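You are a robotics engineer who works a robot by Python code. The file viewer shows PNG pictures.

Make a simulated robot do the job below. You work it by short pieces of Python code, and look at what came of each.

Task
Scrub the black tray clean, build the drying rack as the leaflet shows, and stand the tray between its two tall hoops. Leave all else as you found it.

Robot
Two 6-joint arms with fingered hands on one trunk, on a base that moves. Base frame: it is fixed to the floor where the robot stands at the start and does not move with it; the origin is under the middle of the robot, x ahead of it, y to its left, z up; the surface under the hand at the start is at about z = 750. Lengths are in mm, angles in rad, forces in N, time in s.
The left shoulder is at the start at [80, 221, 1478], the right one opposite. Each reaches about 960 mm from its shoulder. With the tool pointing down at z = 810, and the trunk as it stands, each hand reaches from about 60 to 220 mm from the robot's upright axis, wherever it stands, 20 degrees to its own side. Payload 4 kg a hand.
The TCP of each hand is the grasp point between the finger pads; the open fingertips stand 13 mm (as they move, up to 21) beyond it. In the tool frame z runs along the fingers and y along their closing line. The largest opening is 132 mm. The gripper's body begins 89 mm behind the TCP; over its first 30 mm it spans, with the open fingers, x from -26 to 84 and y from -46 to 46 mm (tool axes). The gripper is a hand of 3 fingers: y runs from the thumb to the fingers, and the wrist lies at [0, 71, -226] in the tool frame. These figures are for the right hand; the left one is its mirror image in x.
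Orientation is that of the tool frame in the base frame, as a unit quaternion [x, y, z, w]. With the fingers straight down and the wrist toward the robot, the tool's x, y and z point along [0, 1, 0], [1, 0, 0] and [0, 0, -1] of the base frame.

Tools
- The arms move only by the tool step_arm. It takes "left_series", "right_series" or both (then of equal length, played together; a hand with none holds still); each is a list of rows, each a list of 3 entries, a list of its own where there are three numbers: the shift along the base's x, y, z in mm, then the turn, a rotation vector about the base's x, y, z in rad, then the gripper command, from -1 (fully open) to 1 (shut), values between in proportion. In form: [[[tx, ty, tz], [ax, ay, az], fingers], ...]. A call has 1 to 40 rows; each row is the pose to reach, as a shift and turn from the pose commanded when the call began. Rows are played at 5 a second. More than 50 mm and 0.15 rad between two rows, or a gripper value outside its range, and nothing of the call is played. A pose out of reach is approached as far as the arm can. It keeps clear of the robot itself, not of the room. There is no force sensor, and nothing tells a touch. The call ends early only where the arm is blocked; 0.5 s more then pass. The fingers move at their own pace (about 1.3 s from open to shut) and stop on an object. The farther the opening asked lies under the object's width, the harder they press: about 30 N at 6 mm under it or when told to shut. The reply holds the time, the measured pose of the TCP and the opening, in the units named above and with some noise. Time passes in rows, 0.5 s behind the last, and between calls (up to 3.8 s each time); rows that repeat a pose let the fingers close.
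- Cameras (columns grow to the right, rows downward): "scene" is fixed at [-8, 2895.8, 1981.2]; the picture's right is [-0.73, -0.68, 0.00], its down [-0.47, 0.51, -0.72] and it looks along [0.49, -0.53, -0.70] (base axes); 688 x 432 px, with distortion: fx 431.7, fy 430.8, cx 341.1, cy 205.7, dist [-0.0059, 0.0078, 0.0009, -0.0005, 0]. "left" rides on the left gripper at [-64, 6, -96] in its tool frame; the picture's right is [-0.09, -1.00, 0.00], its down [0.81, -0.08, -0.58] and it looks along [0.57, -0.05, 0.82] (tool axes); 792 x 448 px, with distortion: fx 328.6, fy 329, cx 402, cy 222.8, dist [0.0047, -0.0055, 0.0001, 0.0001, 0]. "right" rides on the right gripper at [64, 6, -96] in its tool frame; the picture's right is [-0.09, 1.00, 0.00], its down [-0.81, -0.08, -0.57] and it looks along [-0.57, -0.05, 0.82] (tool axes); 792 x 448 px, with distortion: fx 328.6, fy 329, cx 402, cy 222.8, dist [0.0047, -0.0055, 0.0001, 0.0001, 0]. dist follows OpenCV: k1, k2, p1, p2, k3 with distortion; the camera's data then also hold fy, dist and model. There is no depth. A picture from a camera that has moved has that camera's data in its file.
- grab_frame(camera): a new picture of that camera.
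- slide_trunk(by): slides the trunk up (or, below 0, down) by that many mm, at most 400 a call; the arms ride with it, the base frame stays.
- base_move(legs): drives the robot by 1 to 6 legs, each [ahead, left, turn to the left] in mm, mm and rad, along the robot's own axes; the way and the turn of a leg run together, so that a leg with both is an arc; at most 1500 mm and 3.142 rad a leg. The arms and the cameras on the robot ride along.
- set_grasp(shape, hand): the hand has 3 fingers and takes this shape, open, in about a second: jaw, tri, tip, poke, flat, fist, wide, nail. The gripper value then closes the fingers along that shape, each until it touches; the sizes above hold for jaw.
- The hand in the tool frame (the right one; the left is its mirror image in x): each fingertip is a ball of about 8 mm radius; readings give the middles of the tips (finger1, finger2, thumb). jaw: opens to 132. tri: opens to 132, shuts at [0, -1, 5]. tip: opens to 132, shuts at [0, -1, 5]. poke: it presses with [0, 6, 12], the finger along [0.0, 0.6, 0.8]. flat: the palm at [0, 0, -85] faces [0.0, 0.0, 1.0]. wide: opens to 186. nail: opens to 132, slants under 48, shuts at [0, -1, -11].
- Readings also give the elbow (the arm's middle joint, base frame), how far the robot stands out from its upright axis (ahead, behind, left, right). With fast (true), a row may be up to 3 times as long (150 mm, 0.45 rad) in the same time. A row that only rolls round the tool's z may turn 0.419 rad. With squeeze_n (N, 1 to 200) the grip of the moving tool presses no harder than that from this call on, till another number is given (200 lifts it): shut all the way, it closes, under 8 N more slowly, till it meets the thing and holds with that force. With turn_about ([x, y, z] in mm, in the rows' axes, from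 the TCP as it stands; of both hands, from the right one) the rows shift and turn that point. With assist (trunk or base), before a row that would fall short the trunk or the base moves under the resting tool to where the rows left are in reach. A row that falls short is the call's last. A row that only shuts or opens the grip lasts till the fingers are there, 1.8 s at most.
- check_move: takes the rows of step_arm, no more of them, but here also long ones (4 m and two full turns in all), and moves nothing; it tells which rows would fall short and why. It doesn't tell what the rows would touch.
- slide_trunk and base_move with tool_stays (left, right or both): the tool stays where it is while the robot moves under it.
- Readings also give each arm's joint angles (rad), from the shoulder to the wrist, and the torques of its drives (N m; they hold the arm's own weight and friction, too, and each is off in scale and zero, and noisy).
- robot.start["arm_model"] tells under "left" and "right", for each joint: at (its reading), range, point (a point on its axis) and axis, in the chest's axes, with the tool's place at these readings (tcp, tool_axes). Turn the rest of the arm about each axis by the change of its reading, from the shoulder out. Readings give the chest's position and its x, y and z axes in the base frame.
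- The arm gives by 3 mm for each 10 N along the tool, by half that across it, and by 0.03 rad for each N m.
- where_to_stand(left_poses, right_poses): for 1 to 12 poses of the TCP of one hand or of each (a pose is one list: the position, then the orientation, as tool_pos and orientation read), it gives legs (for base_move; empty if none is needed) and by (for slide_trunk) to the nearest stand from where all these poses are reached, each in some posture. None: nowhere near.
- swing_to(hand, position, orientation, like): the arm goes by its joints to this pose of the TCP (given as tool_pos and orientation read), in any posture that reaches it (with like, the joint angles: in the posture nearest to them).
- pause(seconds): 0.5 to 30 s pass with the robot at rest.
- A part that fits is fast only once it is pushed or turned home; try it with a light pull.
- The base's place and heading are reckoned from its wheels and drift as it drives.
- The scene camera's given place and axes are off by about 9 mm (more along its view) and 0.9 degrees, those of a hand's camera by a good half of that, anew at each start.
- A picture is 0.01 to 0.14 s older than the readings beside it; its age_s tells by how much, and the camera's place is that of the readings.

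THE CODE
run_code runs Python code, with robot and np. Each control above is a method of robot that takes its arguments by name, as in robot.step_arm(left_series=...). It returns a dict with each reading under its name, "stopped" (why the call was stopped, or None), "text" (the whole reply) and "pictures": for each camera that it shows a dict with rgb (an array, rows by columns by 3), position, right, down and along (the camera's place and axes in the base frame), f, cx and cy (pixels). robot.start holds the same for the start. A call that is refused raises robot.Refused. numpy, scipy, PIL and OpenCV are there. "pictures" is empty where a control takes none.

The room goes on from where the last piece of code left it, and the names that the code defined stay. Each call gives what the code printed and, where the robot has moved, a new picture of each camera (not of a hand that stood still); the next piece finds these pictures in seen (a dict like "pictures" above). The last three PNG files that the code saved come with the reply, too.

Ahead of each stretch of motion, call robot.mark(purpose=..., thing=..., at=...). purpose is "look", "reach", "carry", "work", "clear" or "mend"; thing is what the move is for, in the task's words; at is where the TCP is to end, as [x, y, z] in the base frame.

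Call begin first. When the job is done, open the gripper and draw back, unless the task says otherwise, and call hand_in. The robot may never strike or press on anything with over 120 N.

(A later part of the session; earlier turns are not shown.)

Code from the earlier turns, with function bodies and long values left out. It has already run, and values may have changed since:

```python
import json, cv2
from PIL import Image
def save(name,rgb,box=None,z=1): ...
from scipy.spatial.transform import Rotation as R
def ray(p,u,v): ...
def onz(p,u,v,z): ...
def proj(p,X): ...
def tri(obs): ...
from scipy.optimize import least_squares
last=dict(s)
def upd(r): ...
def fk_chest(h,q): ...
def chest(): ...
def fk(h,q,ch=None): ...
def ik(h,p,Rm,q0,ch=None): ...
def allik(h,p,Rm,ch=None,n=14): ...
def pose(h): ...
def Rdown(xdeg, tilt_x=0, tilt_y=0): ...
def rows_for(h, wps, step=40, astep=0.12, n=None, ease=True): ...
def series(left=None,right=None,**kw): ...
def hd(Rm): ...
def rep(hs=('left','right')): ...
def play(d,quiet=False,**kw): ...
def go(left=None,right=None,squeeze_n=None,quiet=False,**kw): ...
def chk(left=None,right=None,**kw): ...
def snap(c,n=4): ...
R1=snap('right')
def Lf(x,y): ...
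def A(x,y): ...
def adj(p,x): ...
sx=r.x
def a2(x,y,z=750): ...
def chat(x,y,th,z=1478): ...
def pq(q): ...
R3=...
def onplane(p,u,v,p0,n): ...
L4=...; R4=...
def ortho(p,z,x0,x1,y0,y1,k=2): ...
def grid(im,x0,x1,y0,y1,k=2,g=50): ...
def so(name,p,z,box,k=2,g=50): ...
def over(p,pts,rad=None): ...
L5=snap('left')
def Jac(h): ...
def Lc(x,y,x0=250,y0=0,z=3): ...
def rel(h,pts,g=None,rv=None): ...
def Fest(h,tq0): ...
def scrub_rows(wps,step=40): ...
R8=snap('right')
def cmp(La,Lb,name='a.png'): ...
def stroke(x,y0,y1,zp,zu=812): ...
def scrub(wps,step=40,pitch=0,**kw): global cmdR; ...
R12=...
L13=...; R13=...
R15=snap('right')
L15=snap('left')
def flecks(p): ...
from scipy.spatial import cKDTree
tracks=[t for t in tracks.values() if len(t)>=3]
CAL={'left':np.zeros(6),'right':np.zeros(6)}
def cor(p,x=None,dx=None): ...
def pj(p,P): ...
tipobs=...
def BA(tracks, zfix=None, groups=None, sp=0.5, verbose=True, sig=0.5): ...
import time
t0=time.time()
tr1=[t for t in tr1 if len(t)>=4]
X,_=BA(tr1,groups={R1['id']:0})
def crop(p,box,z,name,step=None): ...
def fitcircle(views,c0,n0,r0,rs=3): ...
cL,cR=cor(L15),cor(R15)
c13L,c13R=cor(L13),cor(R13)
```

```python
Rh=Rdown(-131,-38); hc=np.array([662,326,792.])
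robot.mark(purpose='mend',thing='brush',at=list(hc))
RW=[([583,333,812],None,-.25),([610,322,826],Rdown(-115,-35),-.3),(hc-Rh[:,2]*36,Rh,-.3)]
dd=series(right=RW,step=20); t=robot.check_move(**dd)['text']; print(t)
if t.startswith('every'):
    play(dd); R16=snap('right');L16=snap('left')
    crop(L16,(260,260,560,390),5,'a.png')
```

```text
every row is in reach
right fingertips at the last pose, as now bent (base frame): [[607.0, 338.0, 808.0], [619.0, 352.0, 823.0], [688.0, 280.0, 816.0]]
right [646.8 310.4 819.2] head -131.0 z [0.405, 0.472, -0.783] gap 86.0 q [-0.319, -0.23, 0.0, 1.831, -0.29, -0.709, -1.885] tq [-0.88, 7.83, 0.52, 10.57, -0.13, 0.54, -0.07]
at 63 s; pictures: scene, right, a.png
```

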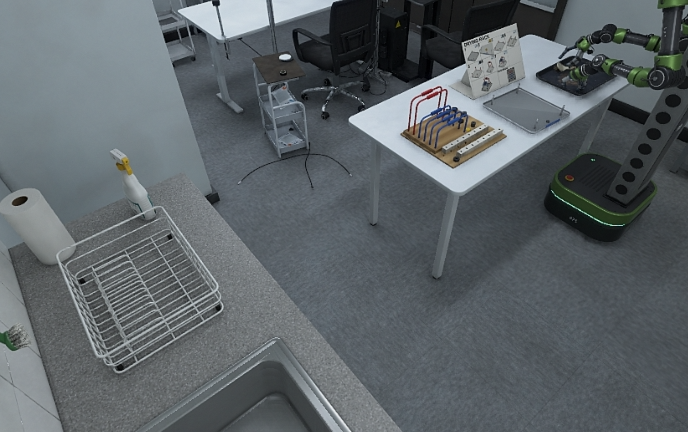

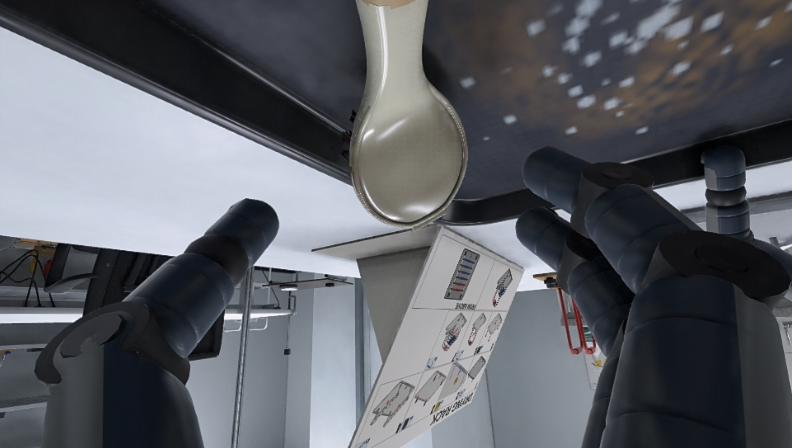

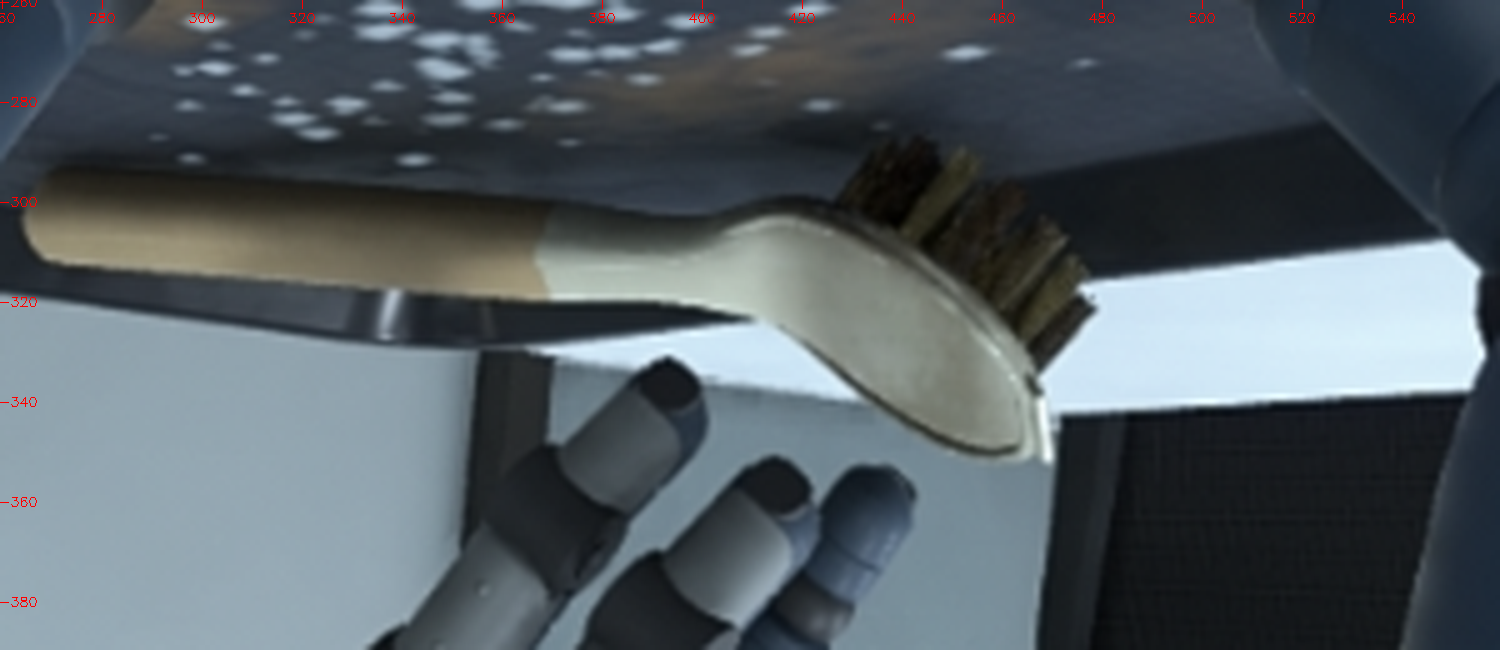

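```python
crop(R16,(330,0,490,240),5,'a.png')
cL,cR=cor(L16),cor(R16)
C,n_,r_,er=fitcircle([(cL,[(410,301.5),(420,300.5),(432,304),(444,311),(456,322),(465,334),(466.5,345),(462,351.5),(453,350.5),(441,344.5),(430,336.5),(421,329)]),(cR,[(350,160),(352,135),(355,190),(367,208),(385,222),(405,227),(425,223),(445,208),(461,183),(468,152),(464,128),(453,106)])],np.array([656,331,790.]),[-.77,-.15,.62],28)
print(C,n_,r_,er)
print('junc',tri([(cR,392,3),(cL,369,310)]),'tab',tri([(cR,430,223),(cL,469,345)]))
print('bristle ends',tri([(cR,344,143),(cL,474,310)]))
```

```text
[654.61 330.2  789.66] [-0.72 -0.11  0.68] 29.323781769617064 2.73386700501055
junc (array([611.72, 278.3 , 777.31]), [np.float64(1.716513365461262), np.float64(1.7165133654610931)]) tab (array([669.36, 355.79, 807.43]), [np.float64(0.5073833366297068), np.float64(0.5073833366296451)])
bristle ends (array([700.26, 325.34, 766.03]), [np.float64(5.802386576235297), np.float64(5.802386576235275)])
at 63 s; pictures: a.png
```

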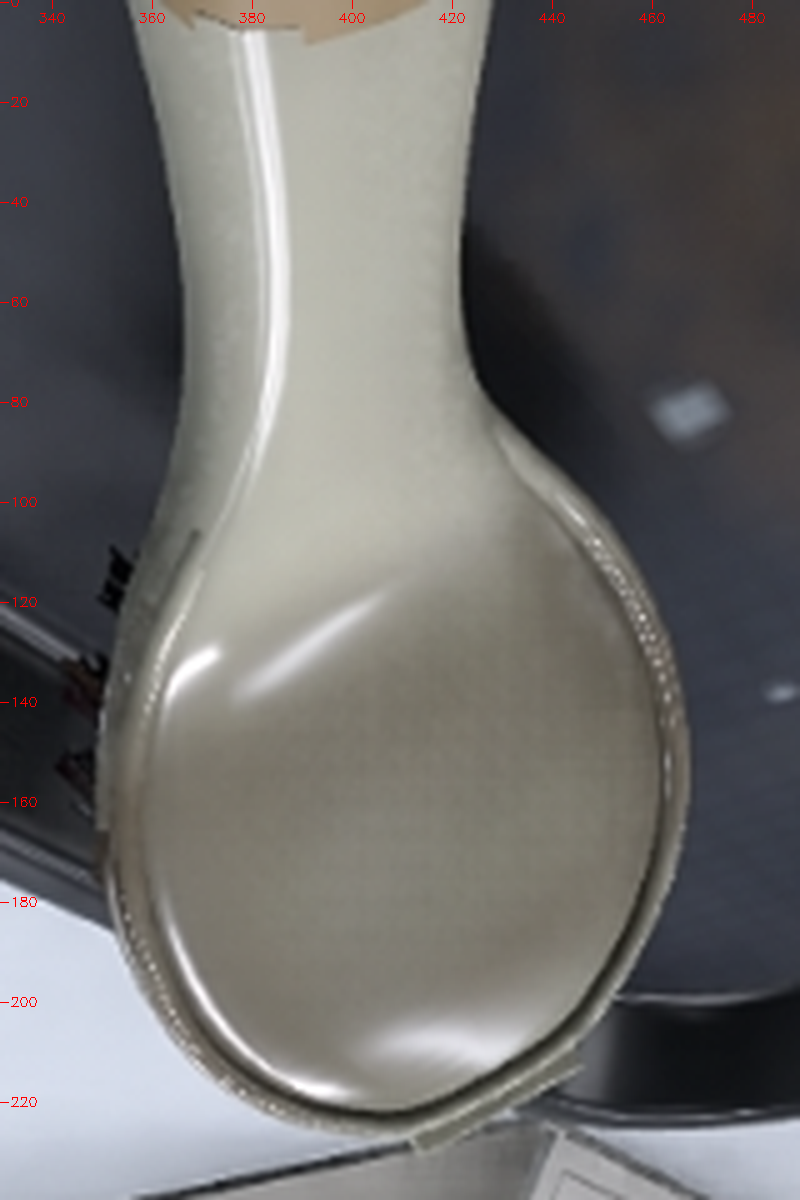

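```python
def unit(v): v=np.array(v,float);return v/np.linalg.norm(v)
Cb=np.array([655,330.5,790.]);nb=unit([-.73,-.13,.67]);ab=unit([.42,.745,.52]);ab=unit(ab-nb*(ab@nb))
Rb=np.stack([-ab,np.cross(nb,ab),-nb],1)
Rh=Rb@R.from_euler('x',3,degrees=True).as_matrix()
if Rh[2,1]<Rb[2,1]: Rh=Rb@R.from_euler('x',-3,degrees=True).as_matrix()
print(Rb,Rh)
g_tcp=Cb-nb*3.5+ab*2
RW=[(g_tcp-Rh[:,2]*24,Rh,0.0)]
dd=series(right=RW,step=20); t=robot.check_move(**dd)['text']; print(t)
print(pq(ik('right',g_tcp,Rh,last['right_joint angles'])[0]))
if t.startswith('every'):
    play(dd); R17=snap('right');L17=snap('left');print(last['right_fingertips'])
    crop(L17,(260,260,560,390),5,'a.png');crop(R17,(220,0,580,300),3,'b.png')
```

```text
[[-0.38 -0.57  0.73]
 [-0.74  0.66  0.13]
 [-0.56 -0.49 -0.67]] [[-0.38 -0.6   0.7 ]
 [-0.74  0.65  0.16]
 [-0.56 -0.45 -0.7 ]]
every row is in reach
right fingertips at the last pose, as now bent (base frame): [[611.0, 354.0, 772.0], [620.0, 372.0, 786.0], [677.0, 295.0, 827.0]]
[-0.67, -0.21, 1.56, -1.44, -0.8, -0.9]
right [642.5 327.5 805. ] head -117.5 z [0.698, 0.16, -0.698] gap 65.2 q [-0.689, -0.274, 0.0, 1.674, -1.393, -0.826, -0.958] tq [-0.89, 5.93, 0.54, 10.62, -0.5, 0.12, -0.07]
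[[11.3, 39.7, 5.6], [-12.0, 41.0, 5.1], [0.7, -42.7, 4.6]]
at 65 s; pictures: scene, right, a.png, b.png
```

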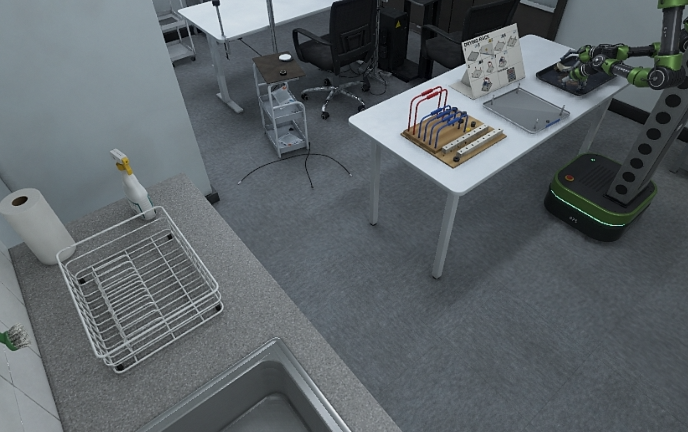

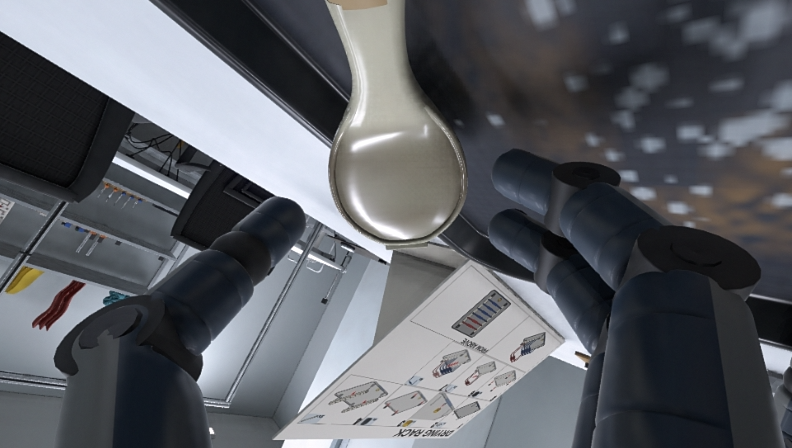

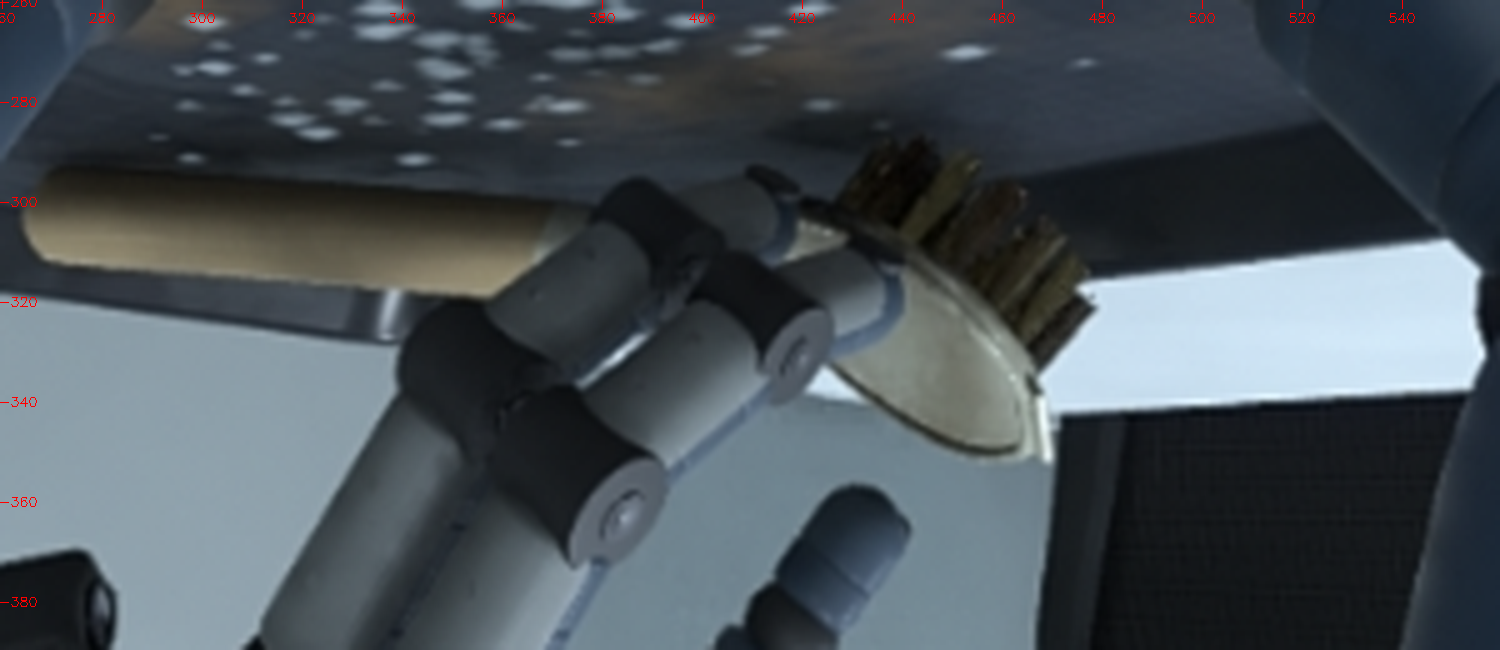

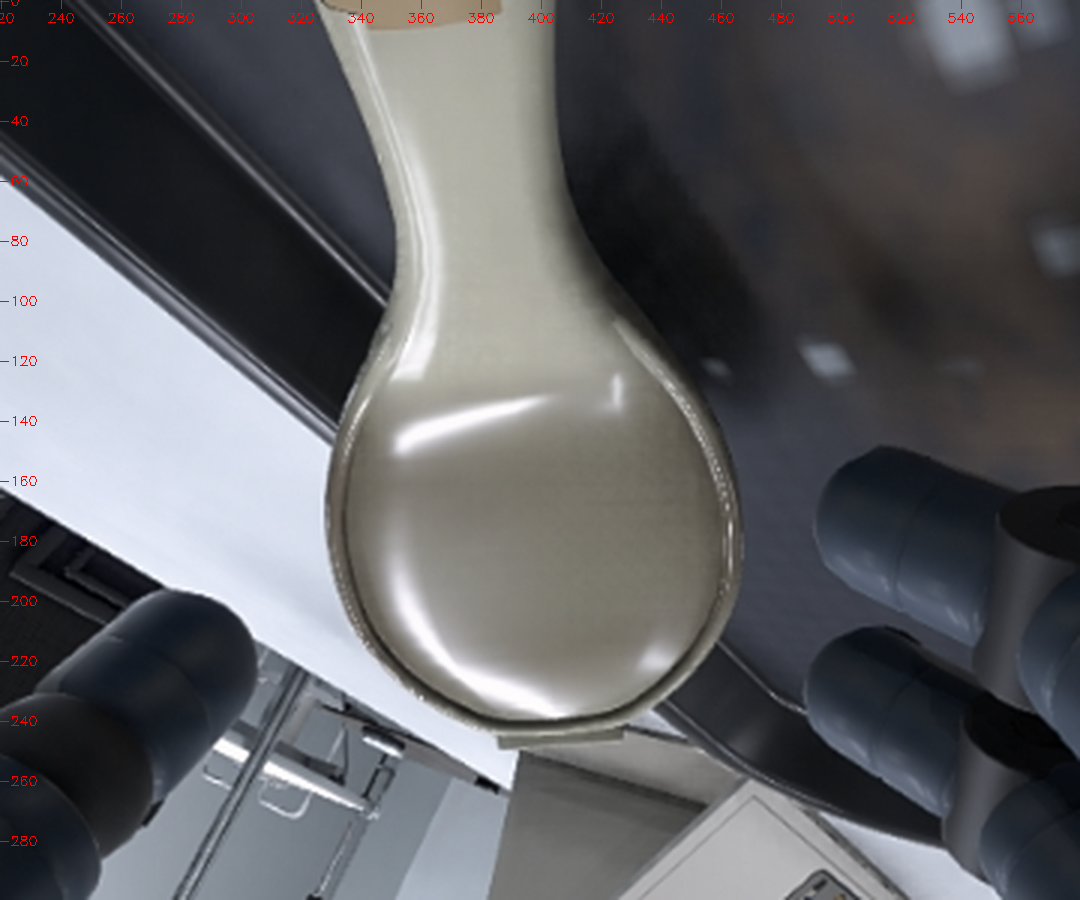

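```python
c17=cor(R17)
def P3(x,y): return (220+(x+.5)/3-.5,(y+.5)/3-.5)
u17=[P3(*a) for a in[(325,510),(333,440),(358,380),(332,580),(360,645),(420,705),(700,670),(733,610),(743,540),(732,460),(695,385)]]
C,n_,r_,er=fitcircle([(cL,[(410,301.5),(420,300.5),(432,304),(444,311),(456,322),(453,350.5),(441,344.5),(430,336.5),(421,329)]),(cR,[(350,160),(352,135),(355,190),(367,208),(445,208),(461,183),(468,152),(464,128),(453,106)]),(c17,u17)],Cb,nb,28)
print(C,n_,r_,er,R17['tR'].T@(C-R17['tp']),R17['tR'].T@n_)
for nm,obs in dict(tabL=[(c17,*P3(500,745)),(cR,413,229)],tabR=[(c17,*P3(623,738)),(cR,446,213)],left=[(c17,*P3(325,510)),(cR,350,160)],right=[(c17,*P3(743,540)),(cR,468,152)]).items():
    X,e_=tri(obs);print(nm,X,R17['tR'].T@(X-R17['tp']),e_)
```

```text
[653.99 329.95 789.44] [-0.74 -0.18  0.65] 28.438080660010737 2.813523070724128 [ 2.38  1.73 19.27] [ 0.06  0.03 -1.  ]
tabL [677.04 352.16 809.8 ] [-34.16  -6.92  24.7 ] [np.float64(1.1129391789220244), np.float64(1.1129391789220462)]
tabR [665.43 365.07 801.51] [-34.65  12.3   24.44] [np.float64(0.7352596563093792), np.float64(0.7352596563092813)]
left [662.86 304.6  795.99] [ 14.09 -23.2   16.84] [np.float64(3.721314395739384), np.float64(3.721314395739179)]
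right [641.65 353.11 778.12] [-3.73 29.49 22.27] [np.float64(1.9963999822492289), np.float64(1.996399982249266)]
at 65 s; pictures: none, as the robot has not moved
```

```python
dv=R17['tR']@[-1.5,-.5,25]
play(rel('right',[dv*.45,dv*.85,dv,dv,dv,dv],g=[.02,.07,.1,.2,.35,1]),squeeze_n=25)
print(last['right_fingertips'])
R18=snap('right');L18=snap('left')
crop(L18,(260,260,560,390),5,'a.png')
```

```text
right [662.3 332.2 788.2] head -117.4 z [0.694, 0.161, -0.702] gap 41.2 q [-0.67, -0.211, 0.0, 1.573, -1.429, -0.801, -0.911] tq [-0.34, 7.31, 0.53, 10.93, -0.35, 0.05, -0.1]
[[11.8, 29.4, 5.2], [-12.0, 27.3, 3.3], [-0.1, -25.5, 2.2]]
at 67 s; pictures: scene, right, a.png
```

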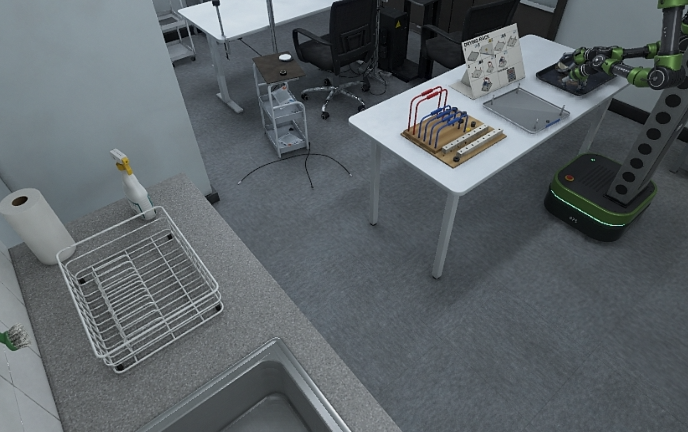

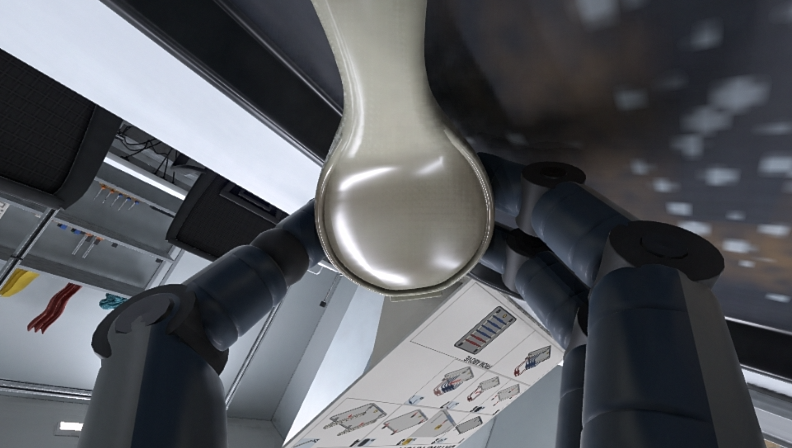

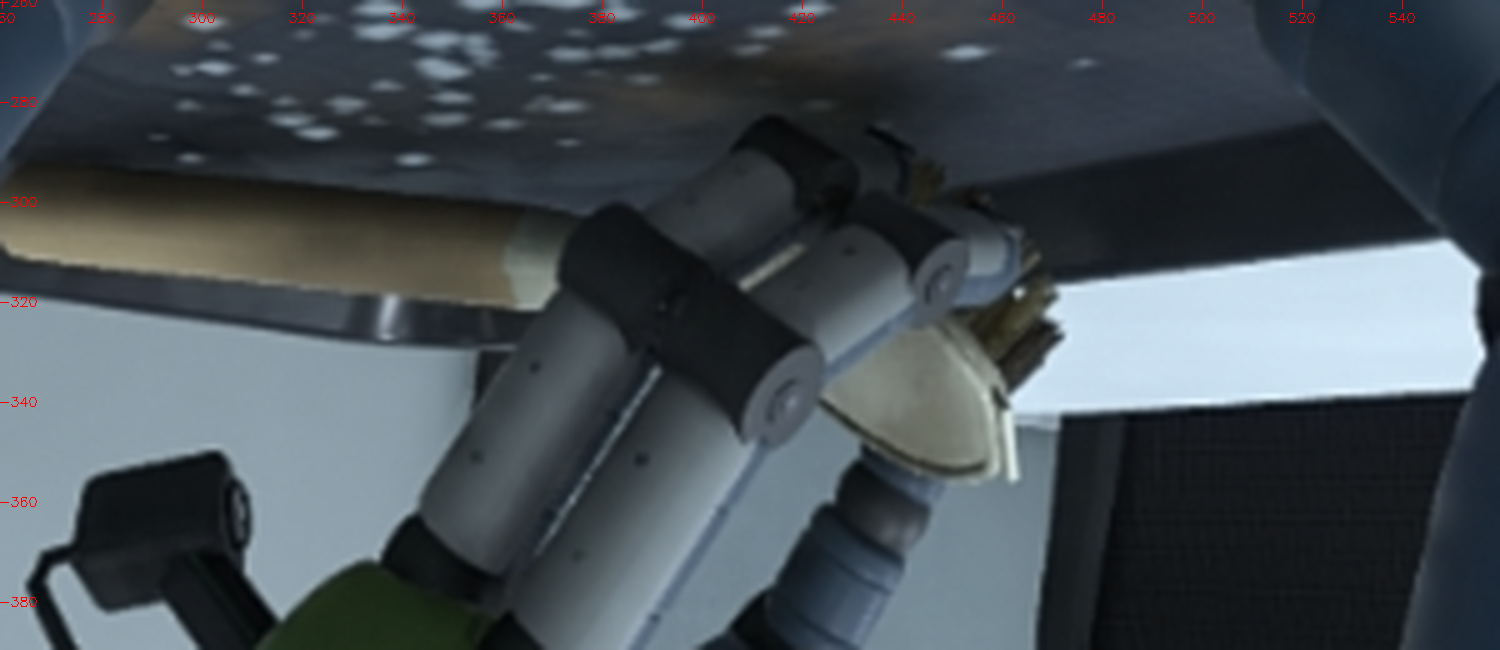

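```python
robot.mark(purpose='work',thing='black tray',at=[600,320,790])
Rv=Rdown(-108)
RW=[([655,330,803],None),([600,320,790],Rv)]
dd=series(right=RW,step=20); t=robot.check_move(**dd)['text']; print(t)
if t.startswith('every'):
    play(dd); R19=snap('right');L19=snap('left');print(last['right_fingertips'])
    crop(L19,(260,240,500,390),6,'a.png')
    c19=cor(R19)
```

```text
every row is in reach
right fingertips at the last pose, as now bent (base frame): [[567.0, 319.0, 786.0], [577.0, 341.0, 787.0], [623.0, 314.0, 789.0]]
right [599.2 321.  790.6] head -108.2 z [0.008, 0.006, -1.0] gap 35.9 q [-0.569, -0.098, 0.0, 1.766, -0.487, -1.148, -2.328] tq [-0.19, 11.0, 0.24, 10.25, -0.29, 0.24, -0.27]
[[11.9, 27.4, 4.7], [-11.5, 22.6, 3.5], [0.0, -22.7, 1.6]]
at 70 s; pictures: scene, right, a.png
```

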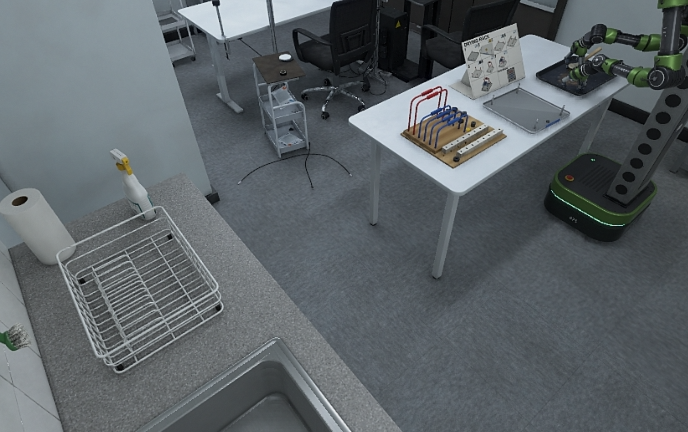

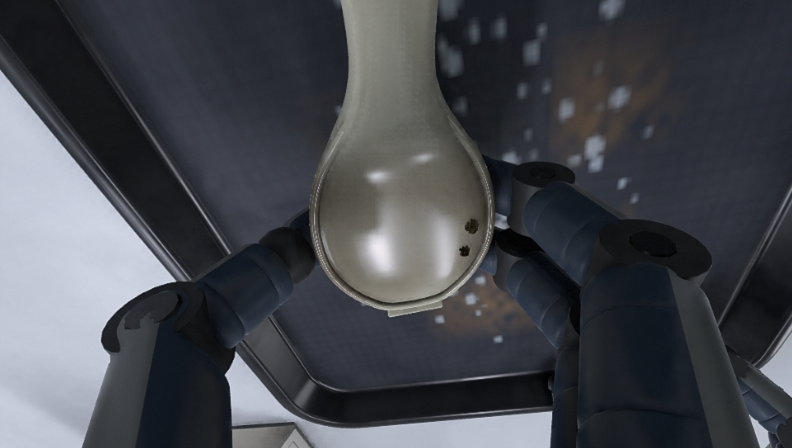

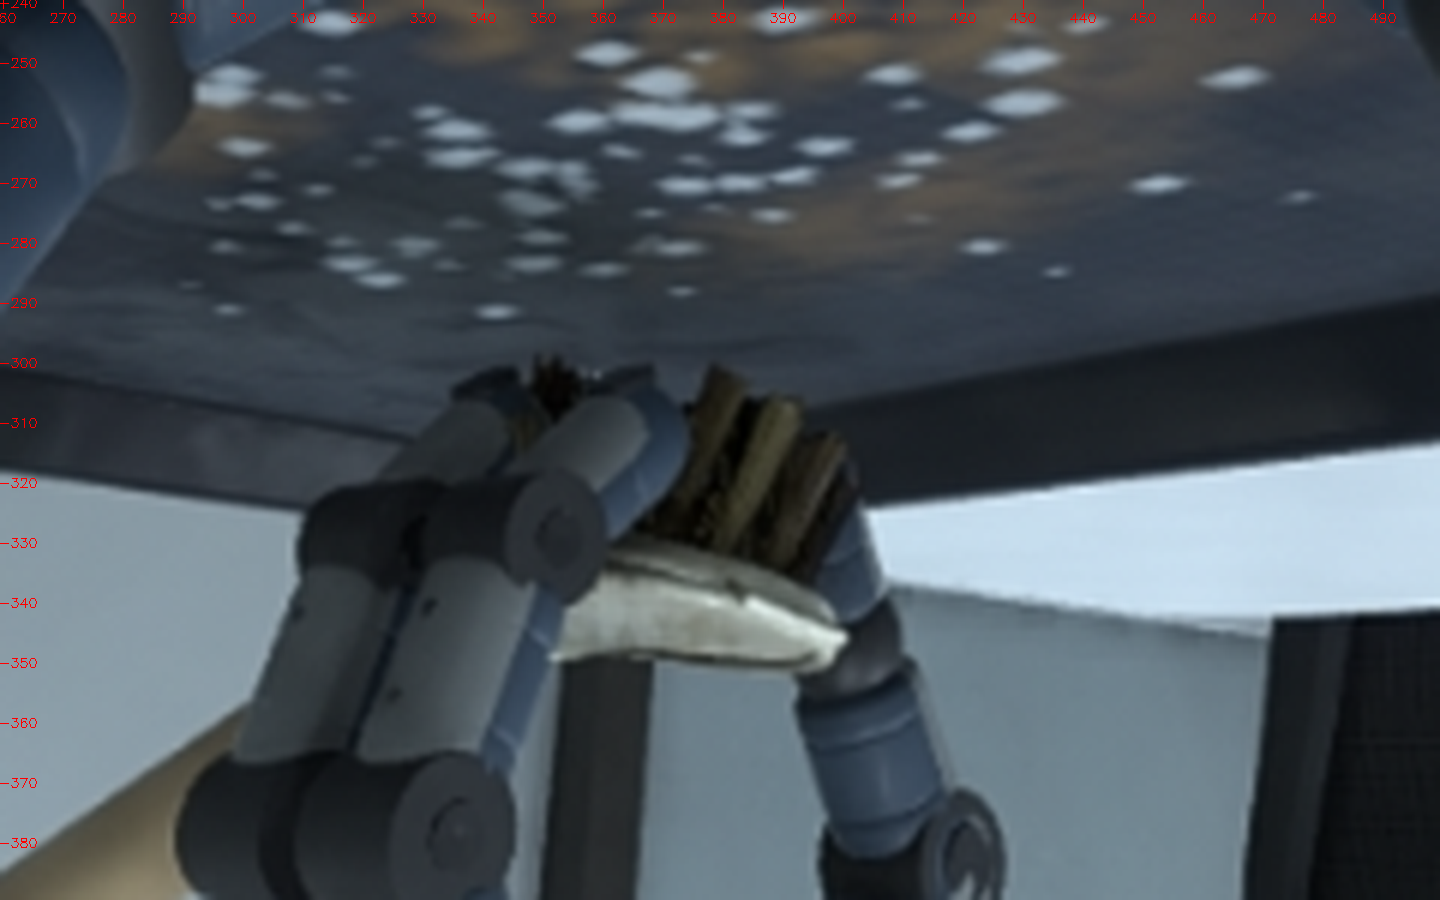

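```python
crop(R19,(290,0,520,330),3.5,'a.png')
cl=cor(L19)
uR=[(309,222),(312,190),(322,160),(313,255),(330,283),(355,301),(470,275),(490,243),(495,205),(490,175),(478,148)]
uL=[(362,331.5),(372,332),(382,335.5),(392,340.5),(399,346),(395,350.5),(385,350),(370,349)]
C,n_,r_,er=fitcircle([(c19,uR),(cl,uL)],R19['tp']+[0,0,16],[-.2,0,1],28.5,1);print(C,n_,r_,er,R19['tR'].T@(C-R19['tp']),R19['tR'].T@n_)
print(tri([(c19,388,316),(cl,399.5,346)]),tri([(c19,442,306),(cl,383,338)]))
Image.fromarray(L19['rgb'][::-1,::-1]).crop((300,0,650,220)).resize((1400,880)).save('b.png')
```

```text
[592.74 315.23 805.01] [-0.33 -0.09  0.94] 29.791402796634014 2.4776560611300824 [  7.38   4.25 -14.5 ] [ 0.18  0.28 -0.94]
(array([611.1 , 342.2 , 813.02]), [np.float64(0.5729854259076718), np.float64(0.5729854259077517)]) (array([593.42, 348.42, 809.19]), [np.float64(0.9611931124814896), np.float64(0.9611931124814912)])
at 70 s; pictures: a.png, b.png
```

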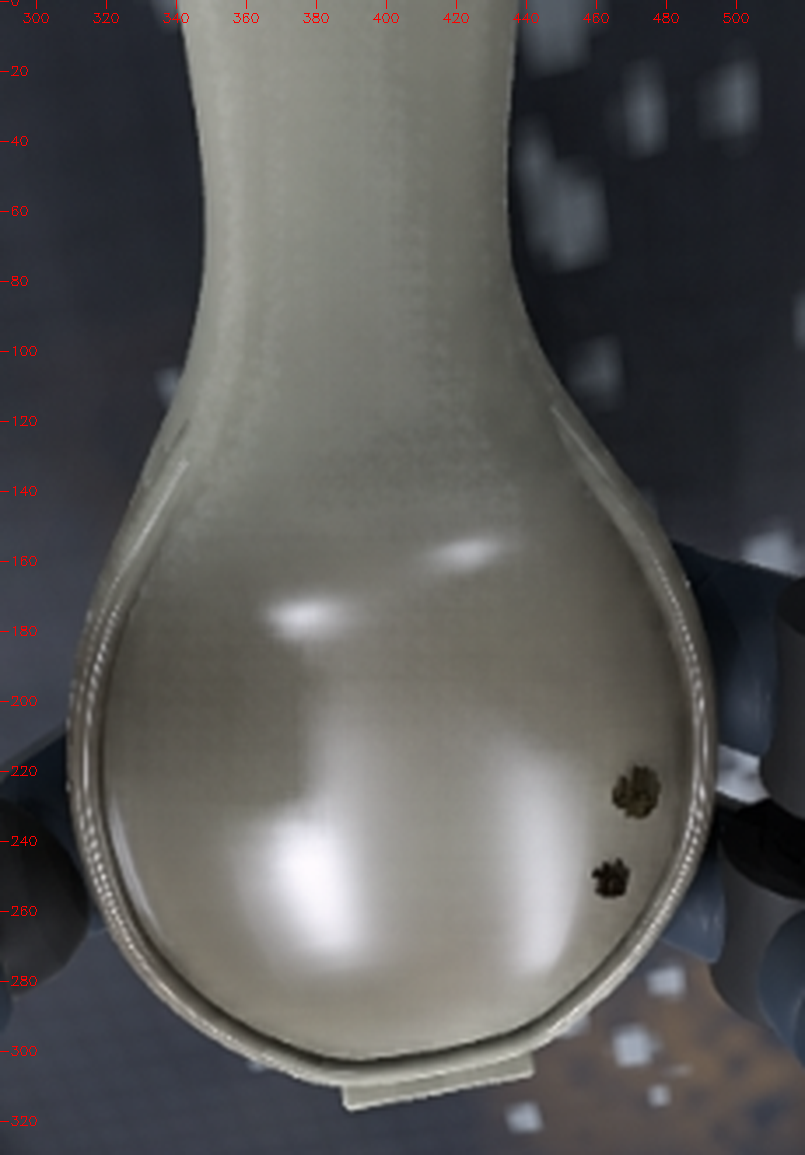

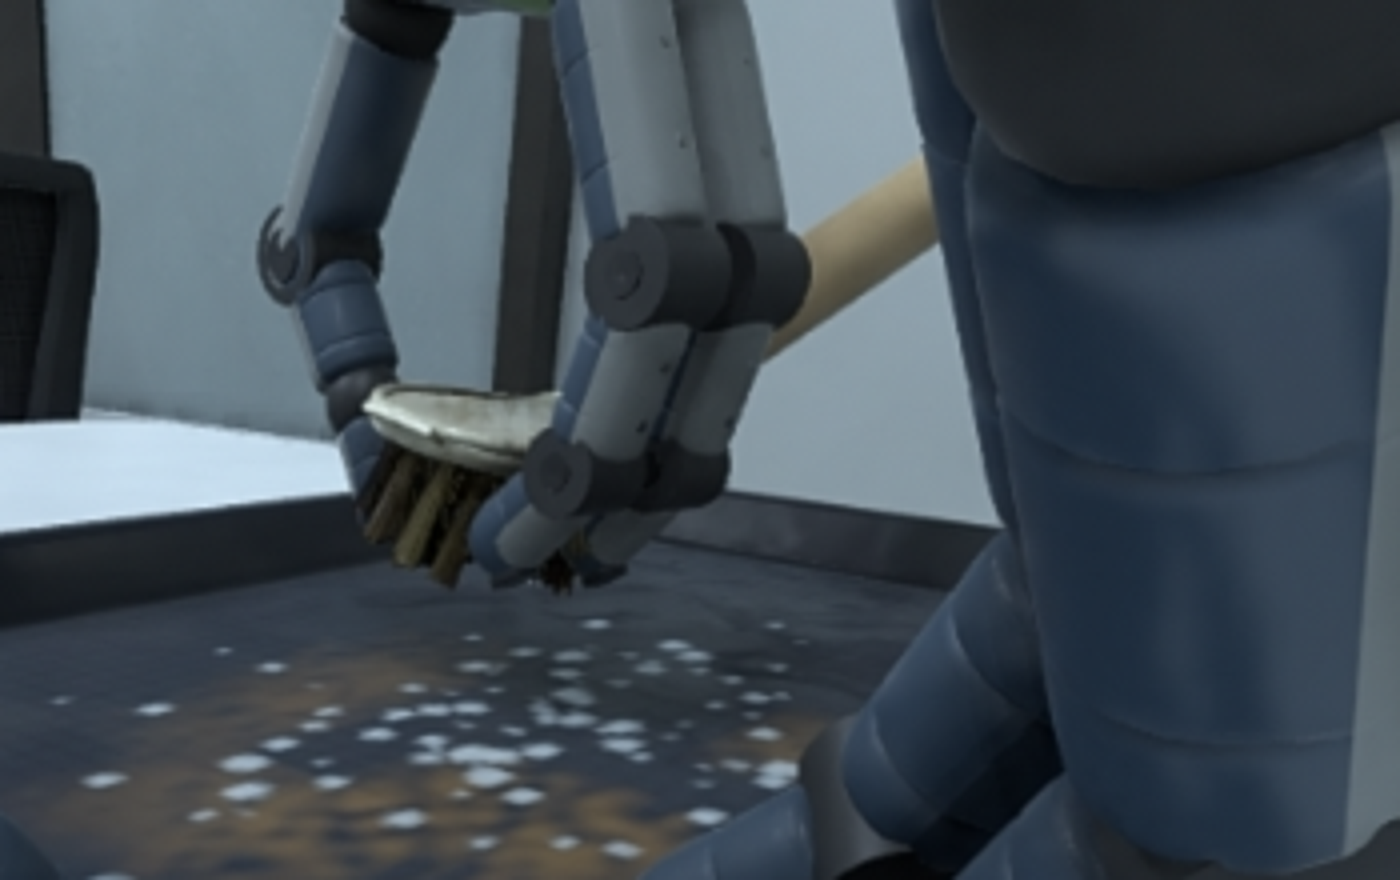

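```python
nb=unit([-.27,-.11,.96]);ab=unit([9.5,30.1,5.5]);ab=unit(ab-nb*(ab@nb));Bw=np.stack([-ab,np.cross(nb,ab),-nb],1)
Bt=R19['tR'].T@Bw;Ct=R19['tR'].T@(C-R19['tp'])
Btar=Rdown(-106,-40);Rt=Btar@Bt.T;pt=np.array([587,340,792.5])-Rt@Ct
print(pt,Rt,[pt+Rt@t for t in R19['tips']])
robot.mark(purpose='mend',thing='brush',at=list(pt))
RW=[(pt+[0,0,8],Rt),(pt,Rt)]
dd=series(right=RW,step=20); t=robot.check_move(**dd)['text']; print(t);print(pq(ik('right',pt,Rt,last['right_joint angles'])[0]))
if t.startswith('every'):
    play(dd); R20=snap('right');L20=snap('left');print(last['right_fingertips'])
    crop(L20,(240,250,460,380),5,'a.png')
```

```text
[591.65 353.11 783.05] [[-0.22 -0.97 -0.07]
 [-0.84  0.15  0.52]
 [-0.49  0.18 -0.85]] [array([562.05, 349.56, 777.97]), array([571.87, 367.94, 789.7 ]), array([613.63, 350.6 , 777.71])]
every row is in reach
right fingertips at the last pose, as now bent (base frame): [[562.0, 350.0, 778.0], [571.0, 369.0, 790.0], [613.0, 351.0, 778.0]]
[-0.29, -0.13, 1.71, 0.28, -0.93, -2.71]
right [591.6 353.1 784.5] head -104.4 z [-0.075, 0.514, -0.855] gap 34.7 q [-0.291, -0.134, 0.0, 1.724, 0.278, -0.944, -2.716] tq [-0.48, 8.69, 0.42, 10.83, 0.27, 0.53, -0.16]
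[[12.0, 26.0, 4.4], [-11.9, 22.0, 3.1], [0.1, -22.3, 2.1]]
at 71 s; pictures: scene, right, a.png
```

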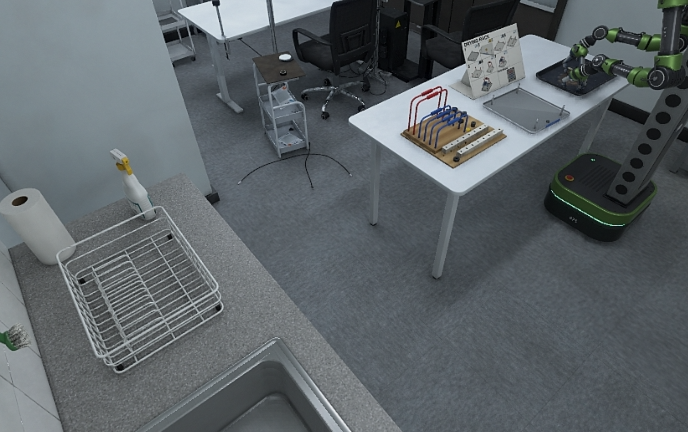

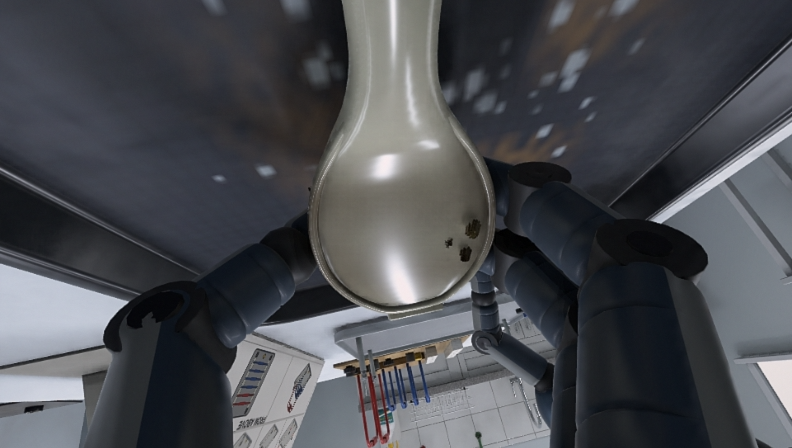

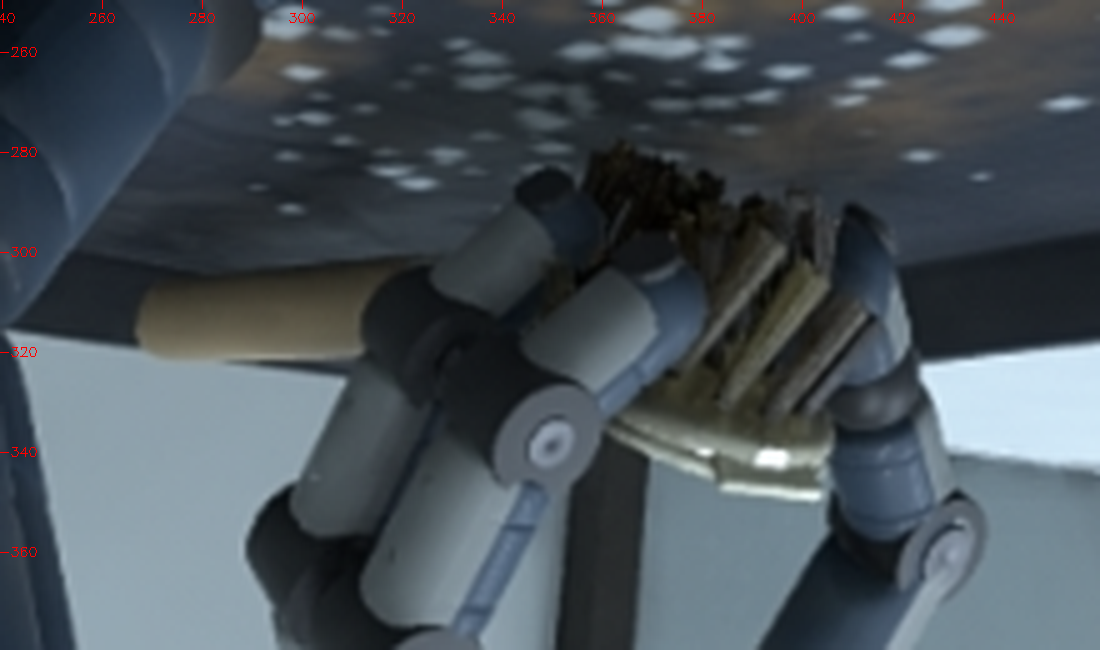

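```python
play(rel('right',[[0,0,-4],[0,0,-4.5],[0,0,-4.5],[0,0,-4.5],[0,0,-4.5]],g=[1,.5,.3,.05,-.2]),quiet=True)
p,Rm=pose('right');Rg=Rdown(-106,-12);gp=np.array([572,287,781.])
robot.mark(purpose='mend',thing='brush',at=list(gp))
go(right=[(p-Rm[:,2]*28,None,-.2),(gp-Rg[:,2]*26,Rg,.25)],step=20)
R21=snap('right');L21=snap('left');crop(L21,(240,250,460,380),5,'a.png')
```

```text
right [569.9 281.7 807.7] head -105.6 z [0.058, 0.204, -0.977] gap 48.8 q [-0.342, -0.271, 0.0, 1.955, -0.169, -0.976, -2.564] tq [-1.0, 5.4, 0.3, 10.79, -0.17, 0.42, -0.16]
at 76 s; pictures: scene, right, a.png
```

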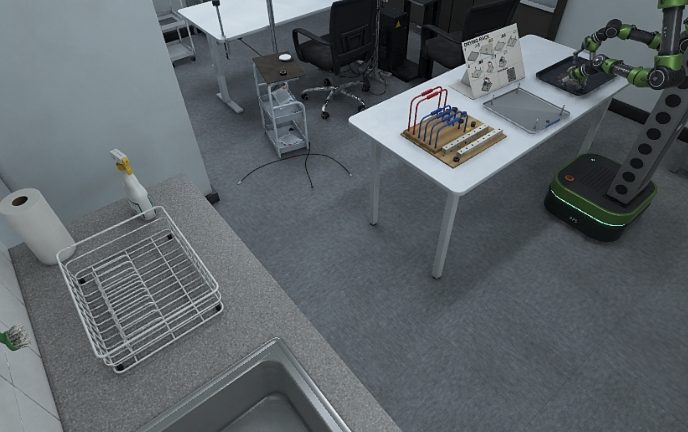

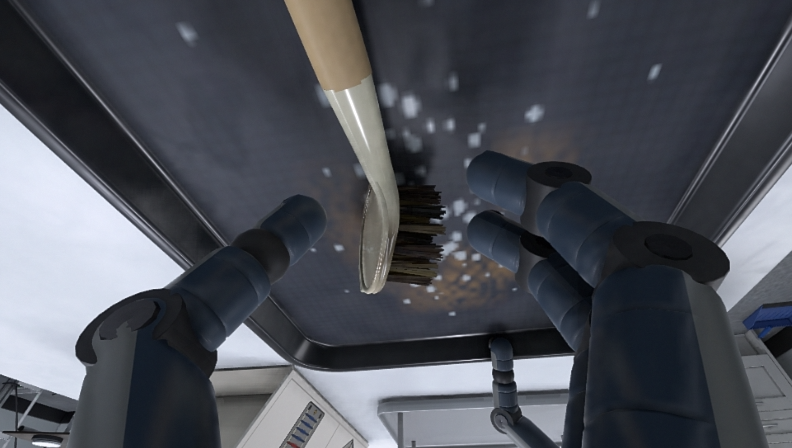

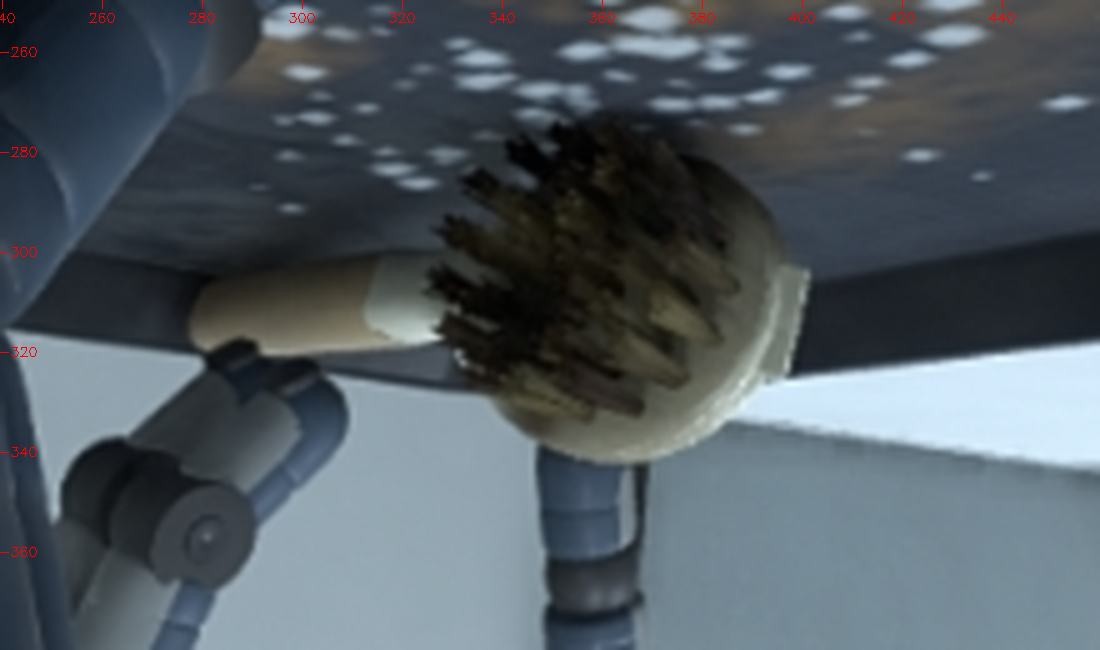

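```python
cR,cL=cor(R21),cor(L21)
crop(R21,(270,0,470,310),3.6,'a.png')
def midplane(p,e1,e2):
    # two silhouette edges, each two pixels -> plane through the axis
    def pl(e):
        o,a=ray(p,*e[0]);_,b=ray(p,*e[1]);return unit(np.cross(a,b))
    n1,n2=pl(e1),pl(e2)
    if n1@n2<0:n2=-n2
    return p['position'],unit(n1+n2),np.arccos(n1@n2)/2
def axis2(m1,m2):
    d=unit(np.cross(m1[1],m2[1]));X=np.linalg.solve(np.array([m1[1],m2[1],d]),[m1[1]@m1[0],m2[1]@m2[0],d@np.array([570,280,775.])]);return X,d
m1=midplane(cR,[(285,0),(324,88)],[(352,0),(371,70)]);m2=midplane(cL,[(284,305),(316,300)],[(286,321.5),(314,319.8)])
X,dh=axis2(m1,m2);dh*=np.sign(dh[1]);print(X,dh,np.degrees(np.arctan2(dh[1],dh[0])),np.linalg.norm(np.cross(X-m1[0],dh))*np.sin(m1[2]))
print('junc',tri([(cR,348,83),(cL,315,310)]))
print(tri([(cR,372,292),(cL,401,304)]),tri([(cR,368,294),(cL,398,324)]))
print(fitcircle([(cL,[(378,281),(388,287),(395,297),(390,328),(378,338),(362,342),(347,338),(339,330)]),(cR,[(360,255),(362,220),(368,192),(361,280),(399,225),(396,250),(386,278)])],np.array([590,340,783.]),[.9,-.6,.25],29,1))
```

```text
[576.72 278.99 778.56] [0.11 0.99 0.08] 83.72987661343451 10.046848347953109
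junc (array([569.28, 244.21, 778.58]), [np.float64(3.2799534005414768), np.float64(3.2799534005417126)])
(array([608.78, 350.11, 784.85]), [np.float64(4.275832395893725), np.float64(4.275832395893816)]) (array([608.78, 340.72, 795.88]), [np.float64(0.19131835020762838), np.float64(0.1913183502073813)])
(array([591.98, 311.54, 782.69]), array([ 0.73, -0.66,  0.17]), np.float64(28.230423245474867), np.float64(0.7823022245859709))
at 76 s; pictures: a.png
```

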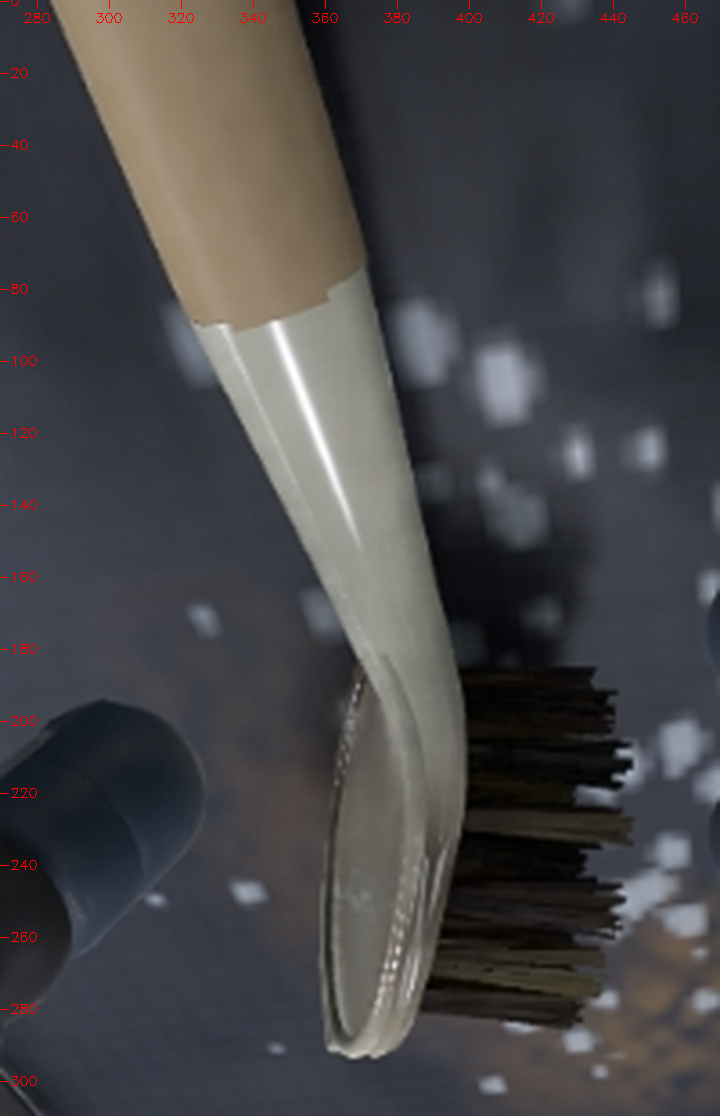

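```python
dh=unit([.11,.99,.08]);Jc=np.array([573.4,249,776.2])
xb=-dh;yb=unit(np.cross([0,0,-1],xb));zb=np.cross(xb,yb);H=np.stack([xb,yb,zb],1)   # handle frame, unrolled
Rx=lambda a:R.from_euler('x',a,degrees=True).as_matrix();Ry=lambda a:R.from_euler('y',a,degrees=True).as_matrix();Rz=lambda a:R.from_euler('z',a,degrees=True).as_matrix()
Bw=H@Rx(-75);print('brush down',Bw[:,2])
Rg=H@Rx(-35)@Ry(-8);gp=Jc-Rg[:,2]*4+Rg[:,1]*1.5
print(Rg,gp,pq(ik('right',gp,Rg,last['right_joint angles'])[0]))
RW=[(gp-Rg[:,2]*26,Rg,.45)]
dd=series(right=RW,step=20); t=robot.check_move(**dd)['text']; print(t)
if t.startswith('every'):
    play(dd); R22=snap('right');L22=snap('left');print(last['right_fingertips'])
    c=cor(R22);Image.fromarray(over(c,[Jc+dh*k for k in(-40,-20,0,20)],9.5)).save('a.png')
```

```text
brush down [-0.96  0.13 -0.26]
[[-0.19 -0.82 -0.54]
 [-0.96  0.04  0.27]
 [-0.19  0.57 -0.8 ]] [574.34 248.01 780.25] [-0.14, 0.13, 1.46, 0.18, -1.48, -2.97]
every row is in reach
right fingertips at the last pose, as now bent (base frame): [[558.0, 233.0, 812.0], [562.0, 256.0, 817.0], [615.0, 241.0, 777.0]]
right [589.1 240.8 799.2] head -100.9 z [-0.542, 0.263, -0.798] gap 36.5 q [-0.115, 0.159, 0.0, 1.48, 0.18, -1.532, -2.983] tq [-0.21, 16.82, -0.04, 9.74, 0.12, -0.03, -0.21]
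[[11.7, 25.8, 5.4], [-12.1, 27.7, 4.5], [0.0, -27.4, 3.9]]
at 78 s; pictures: scene, right, a.png
```

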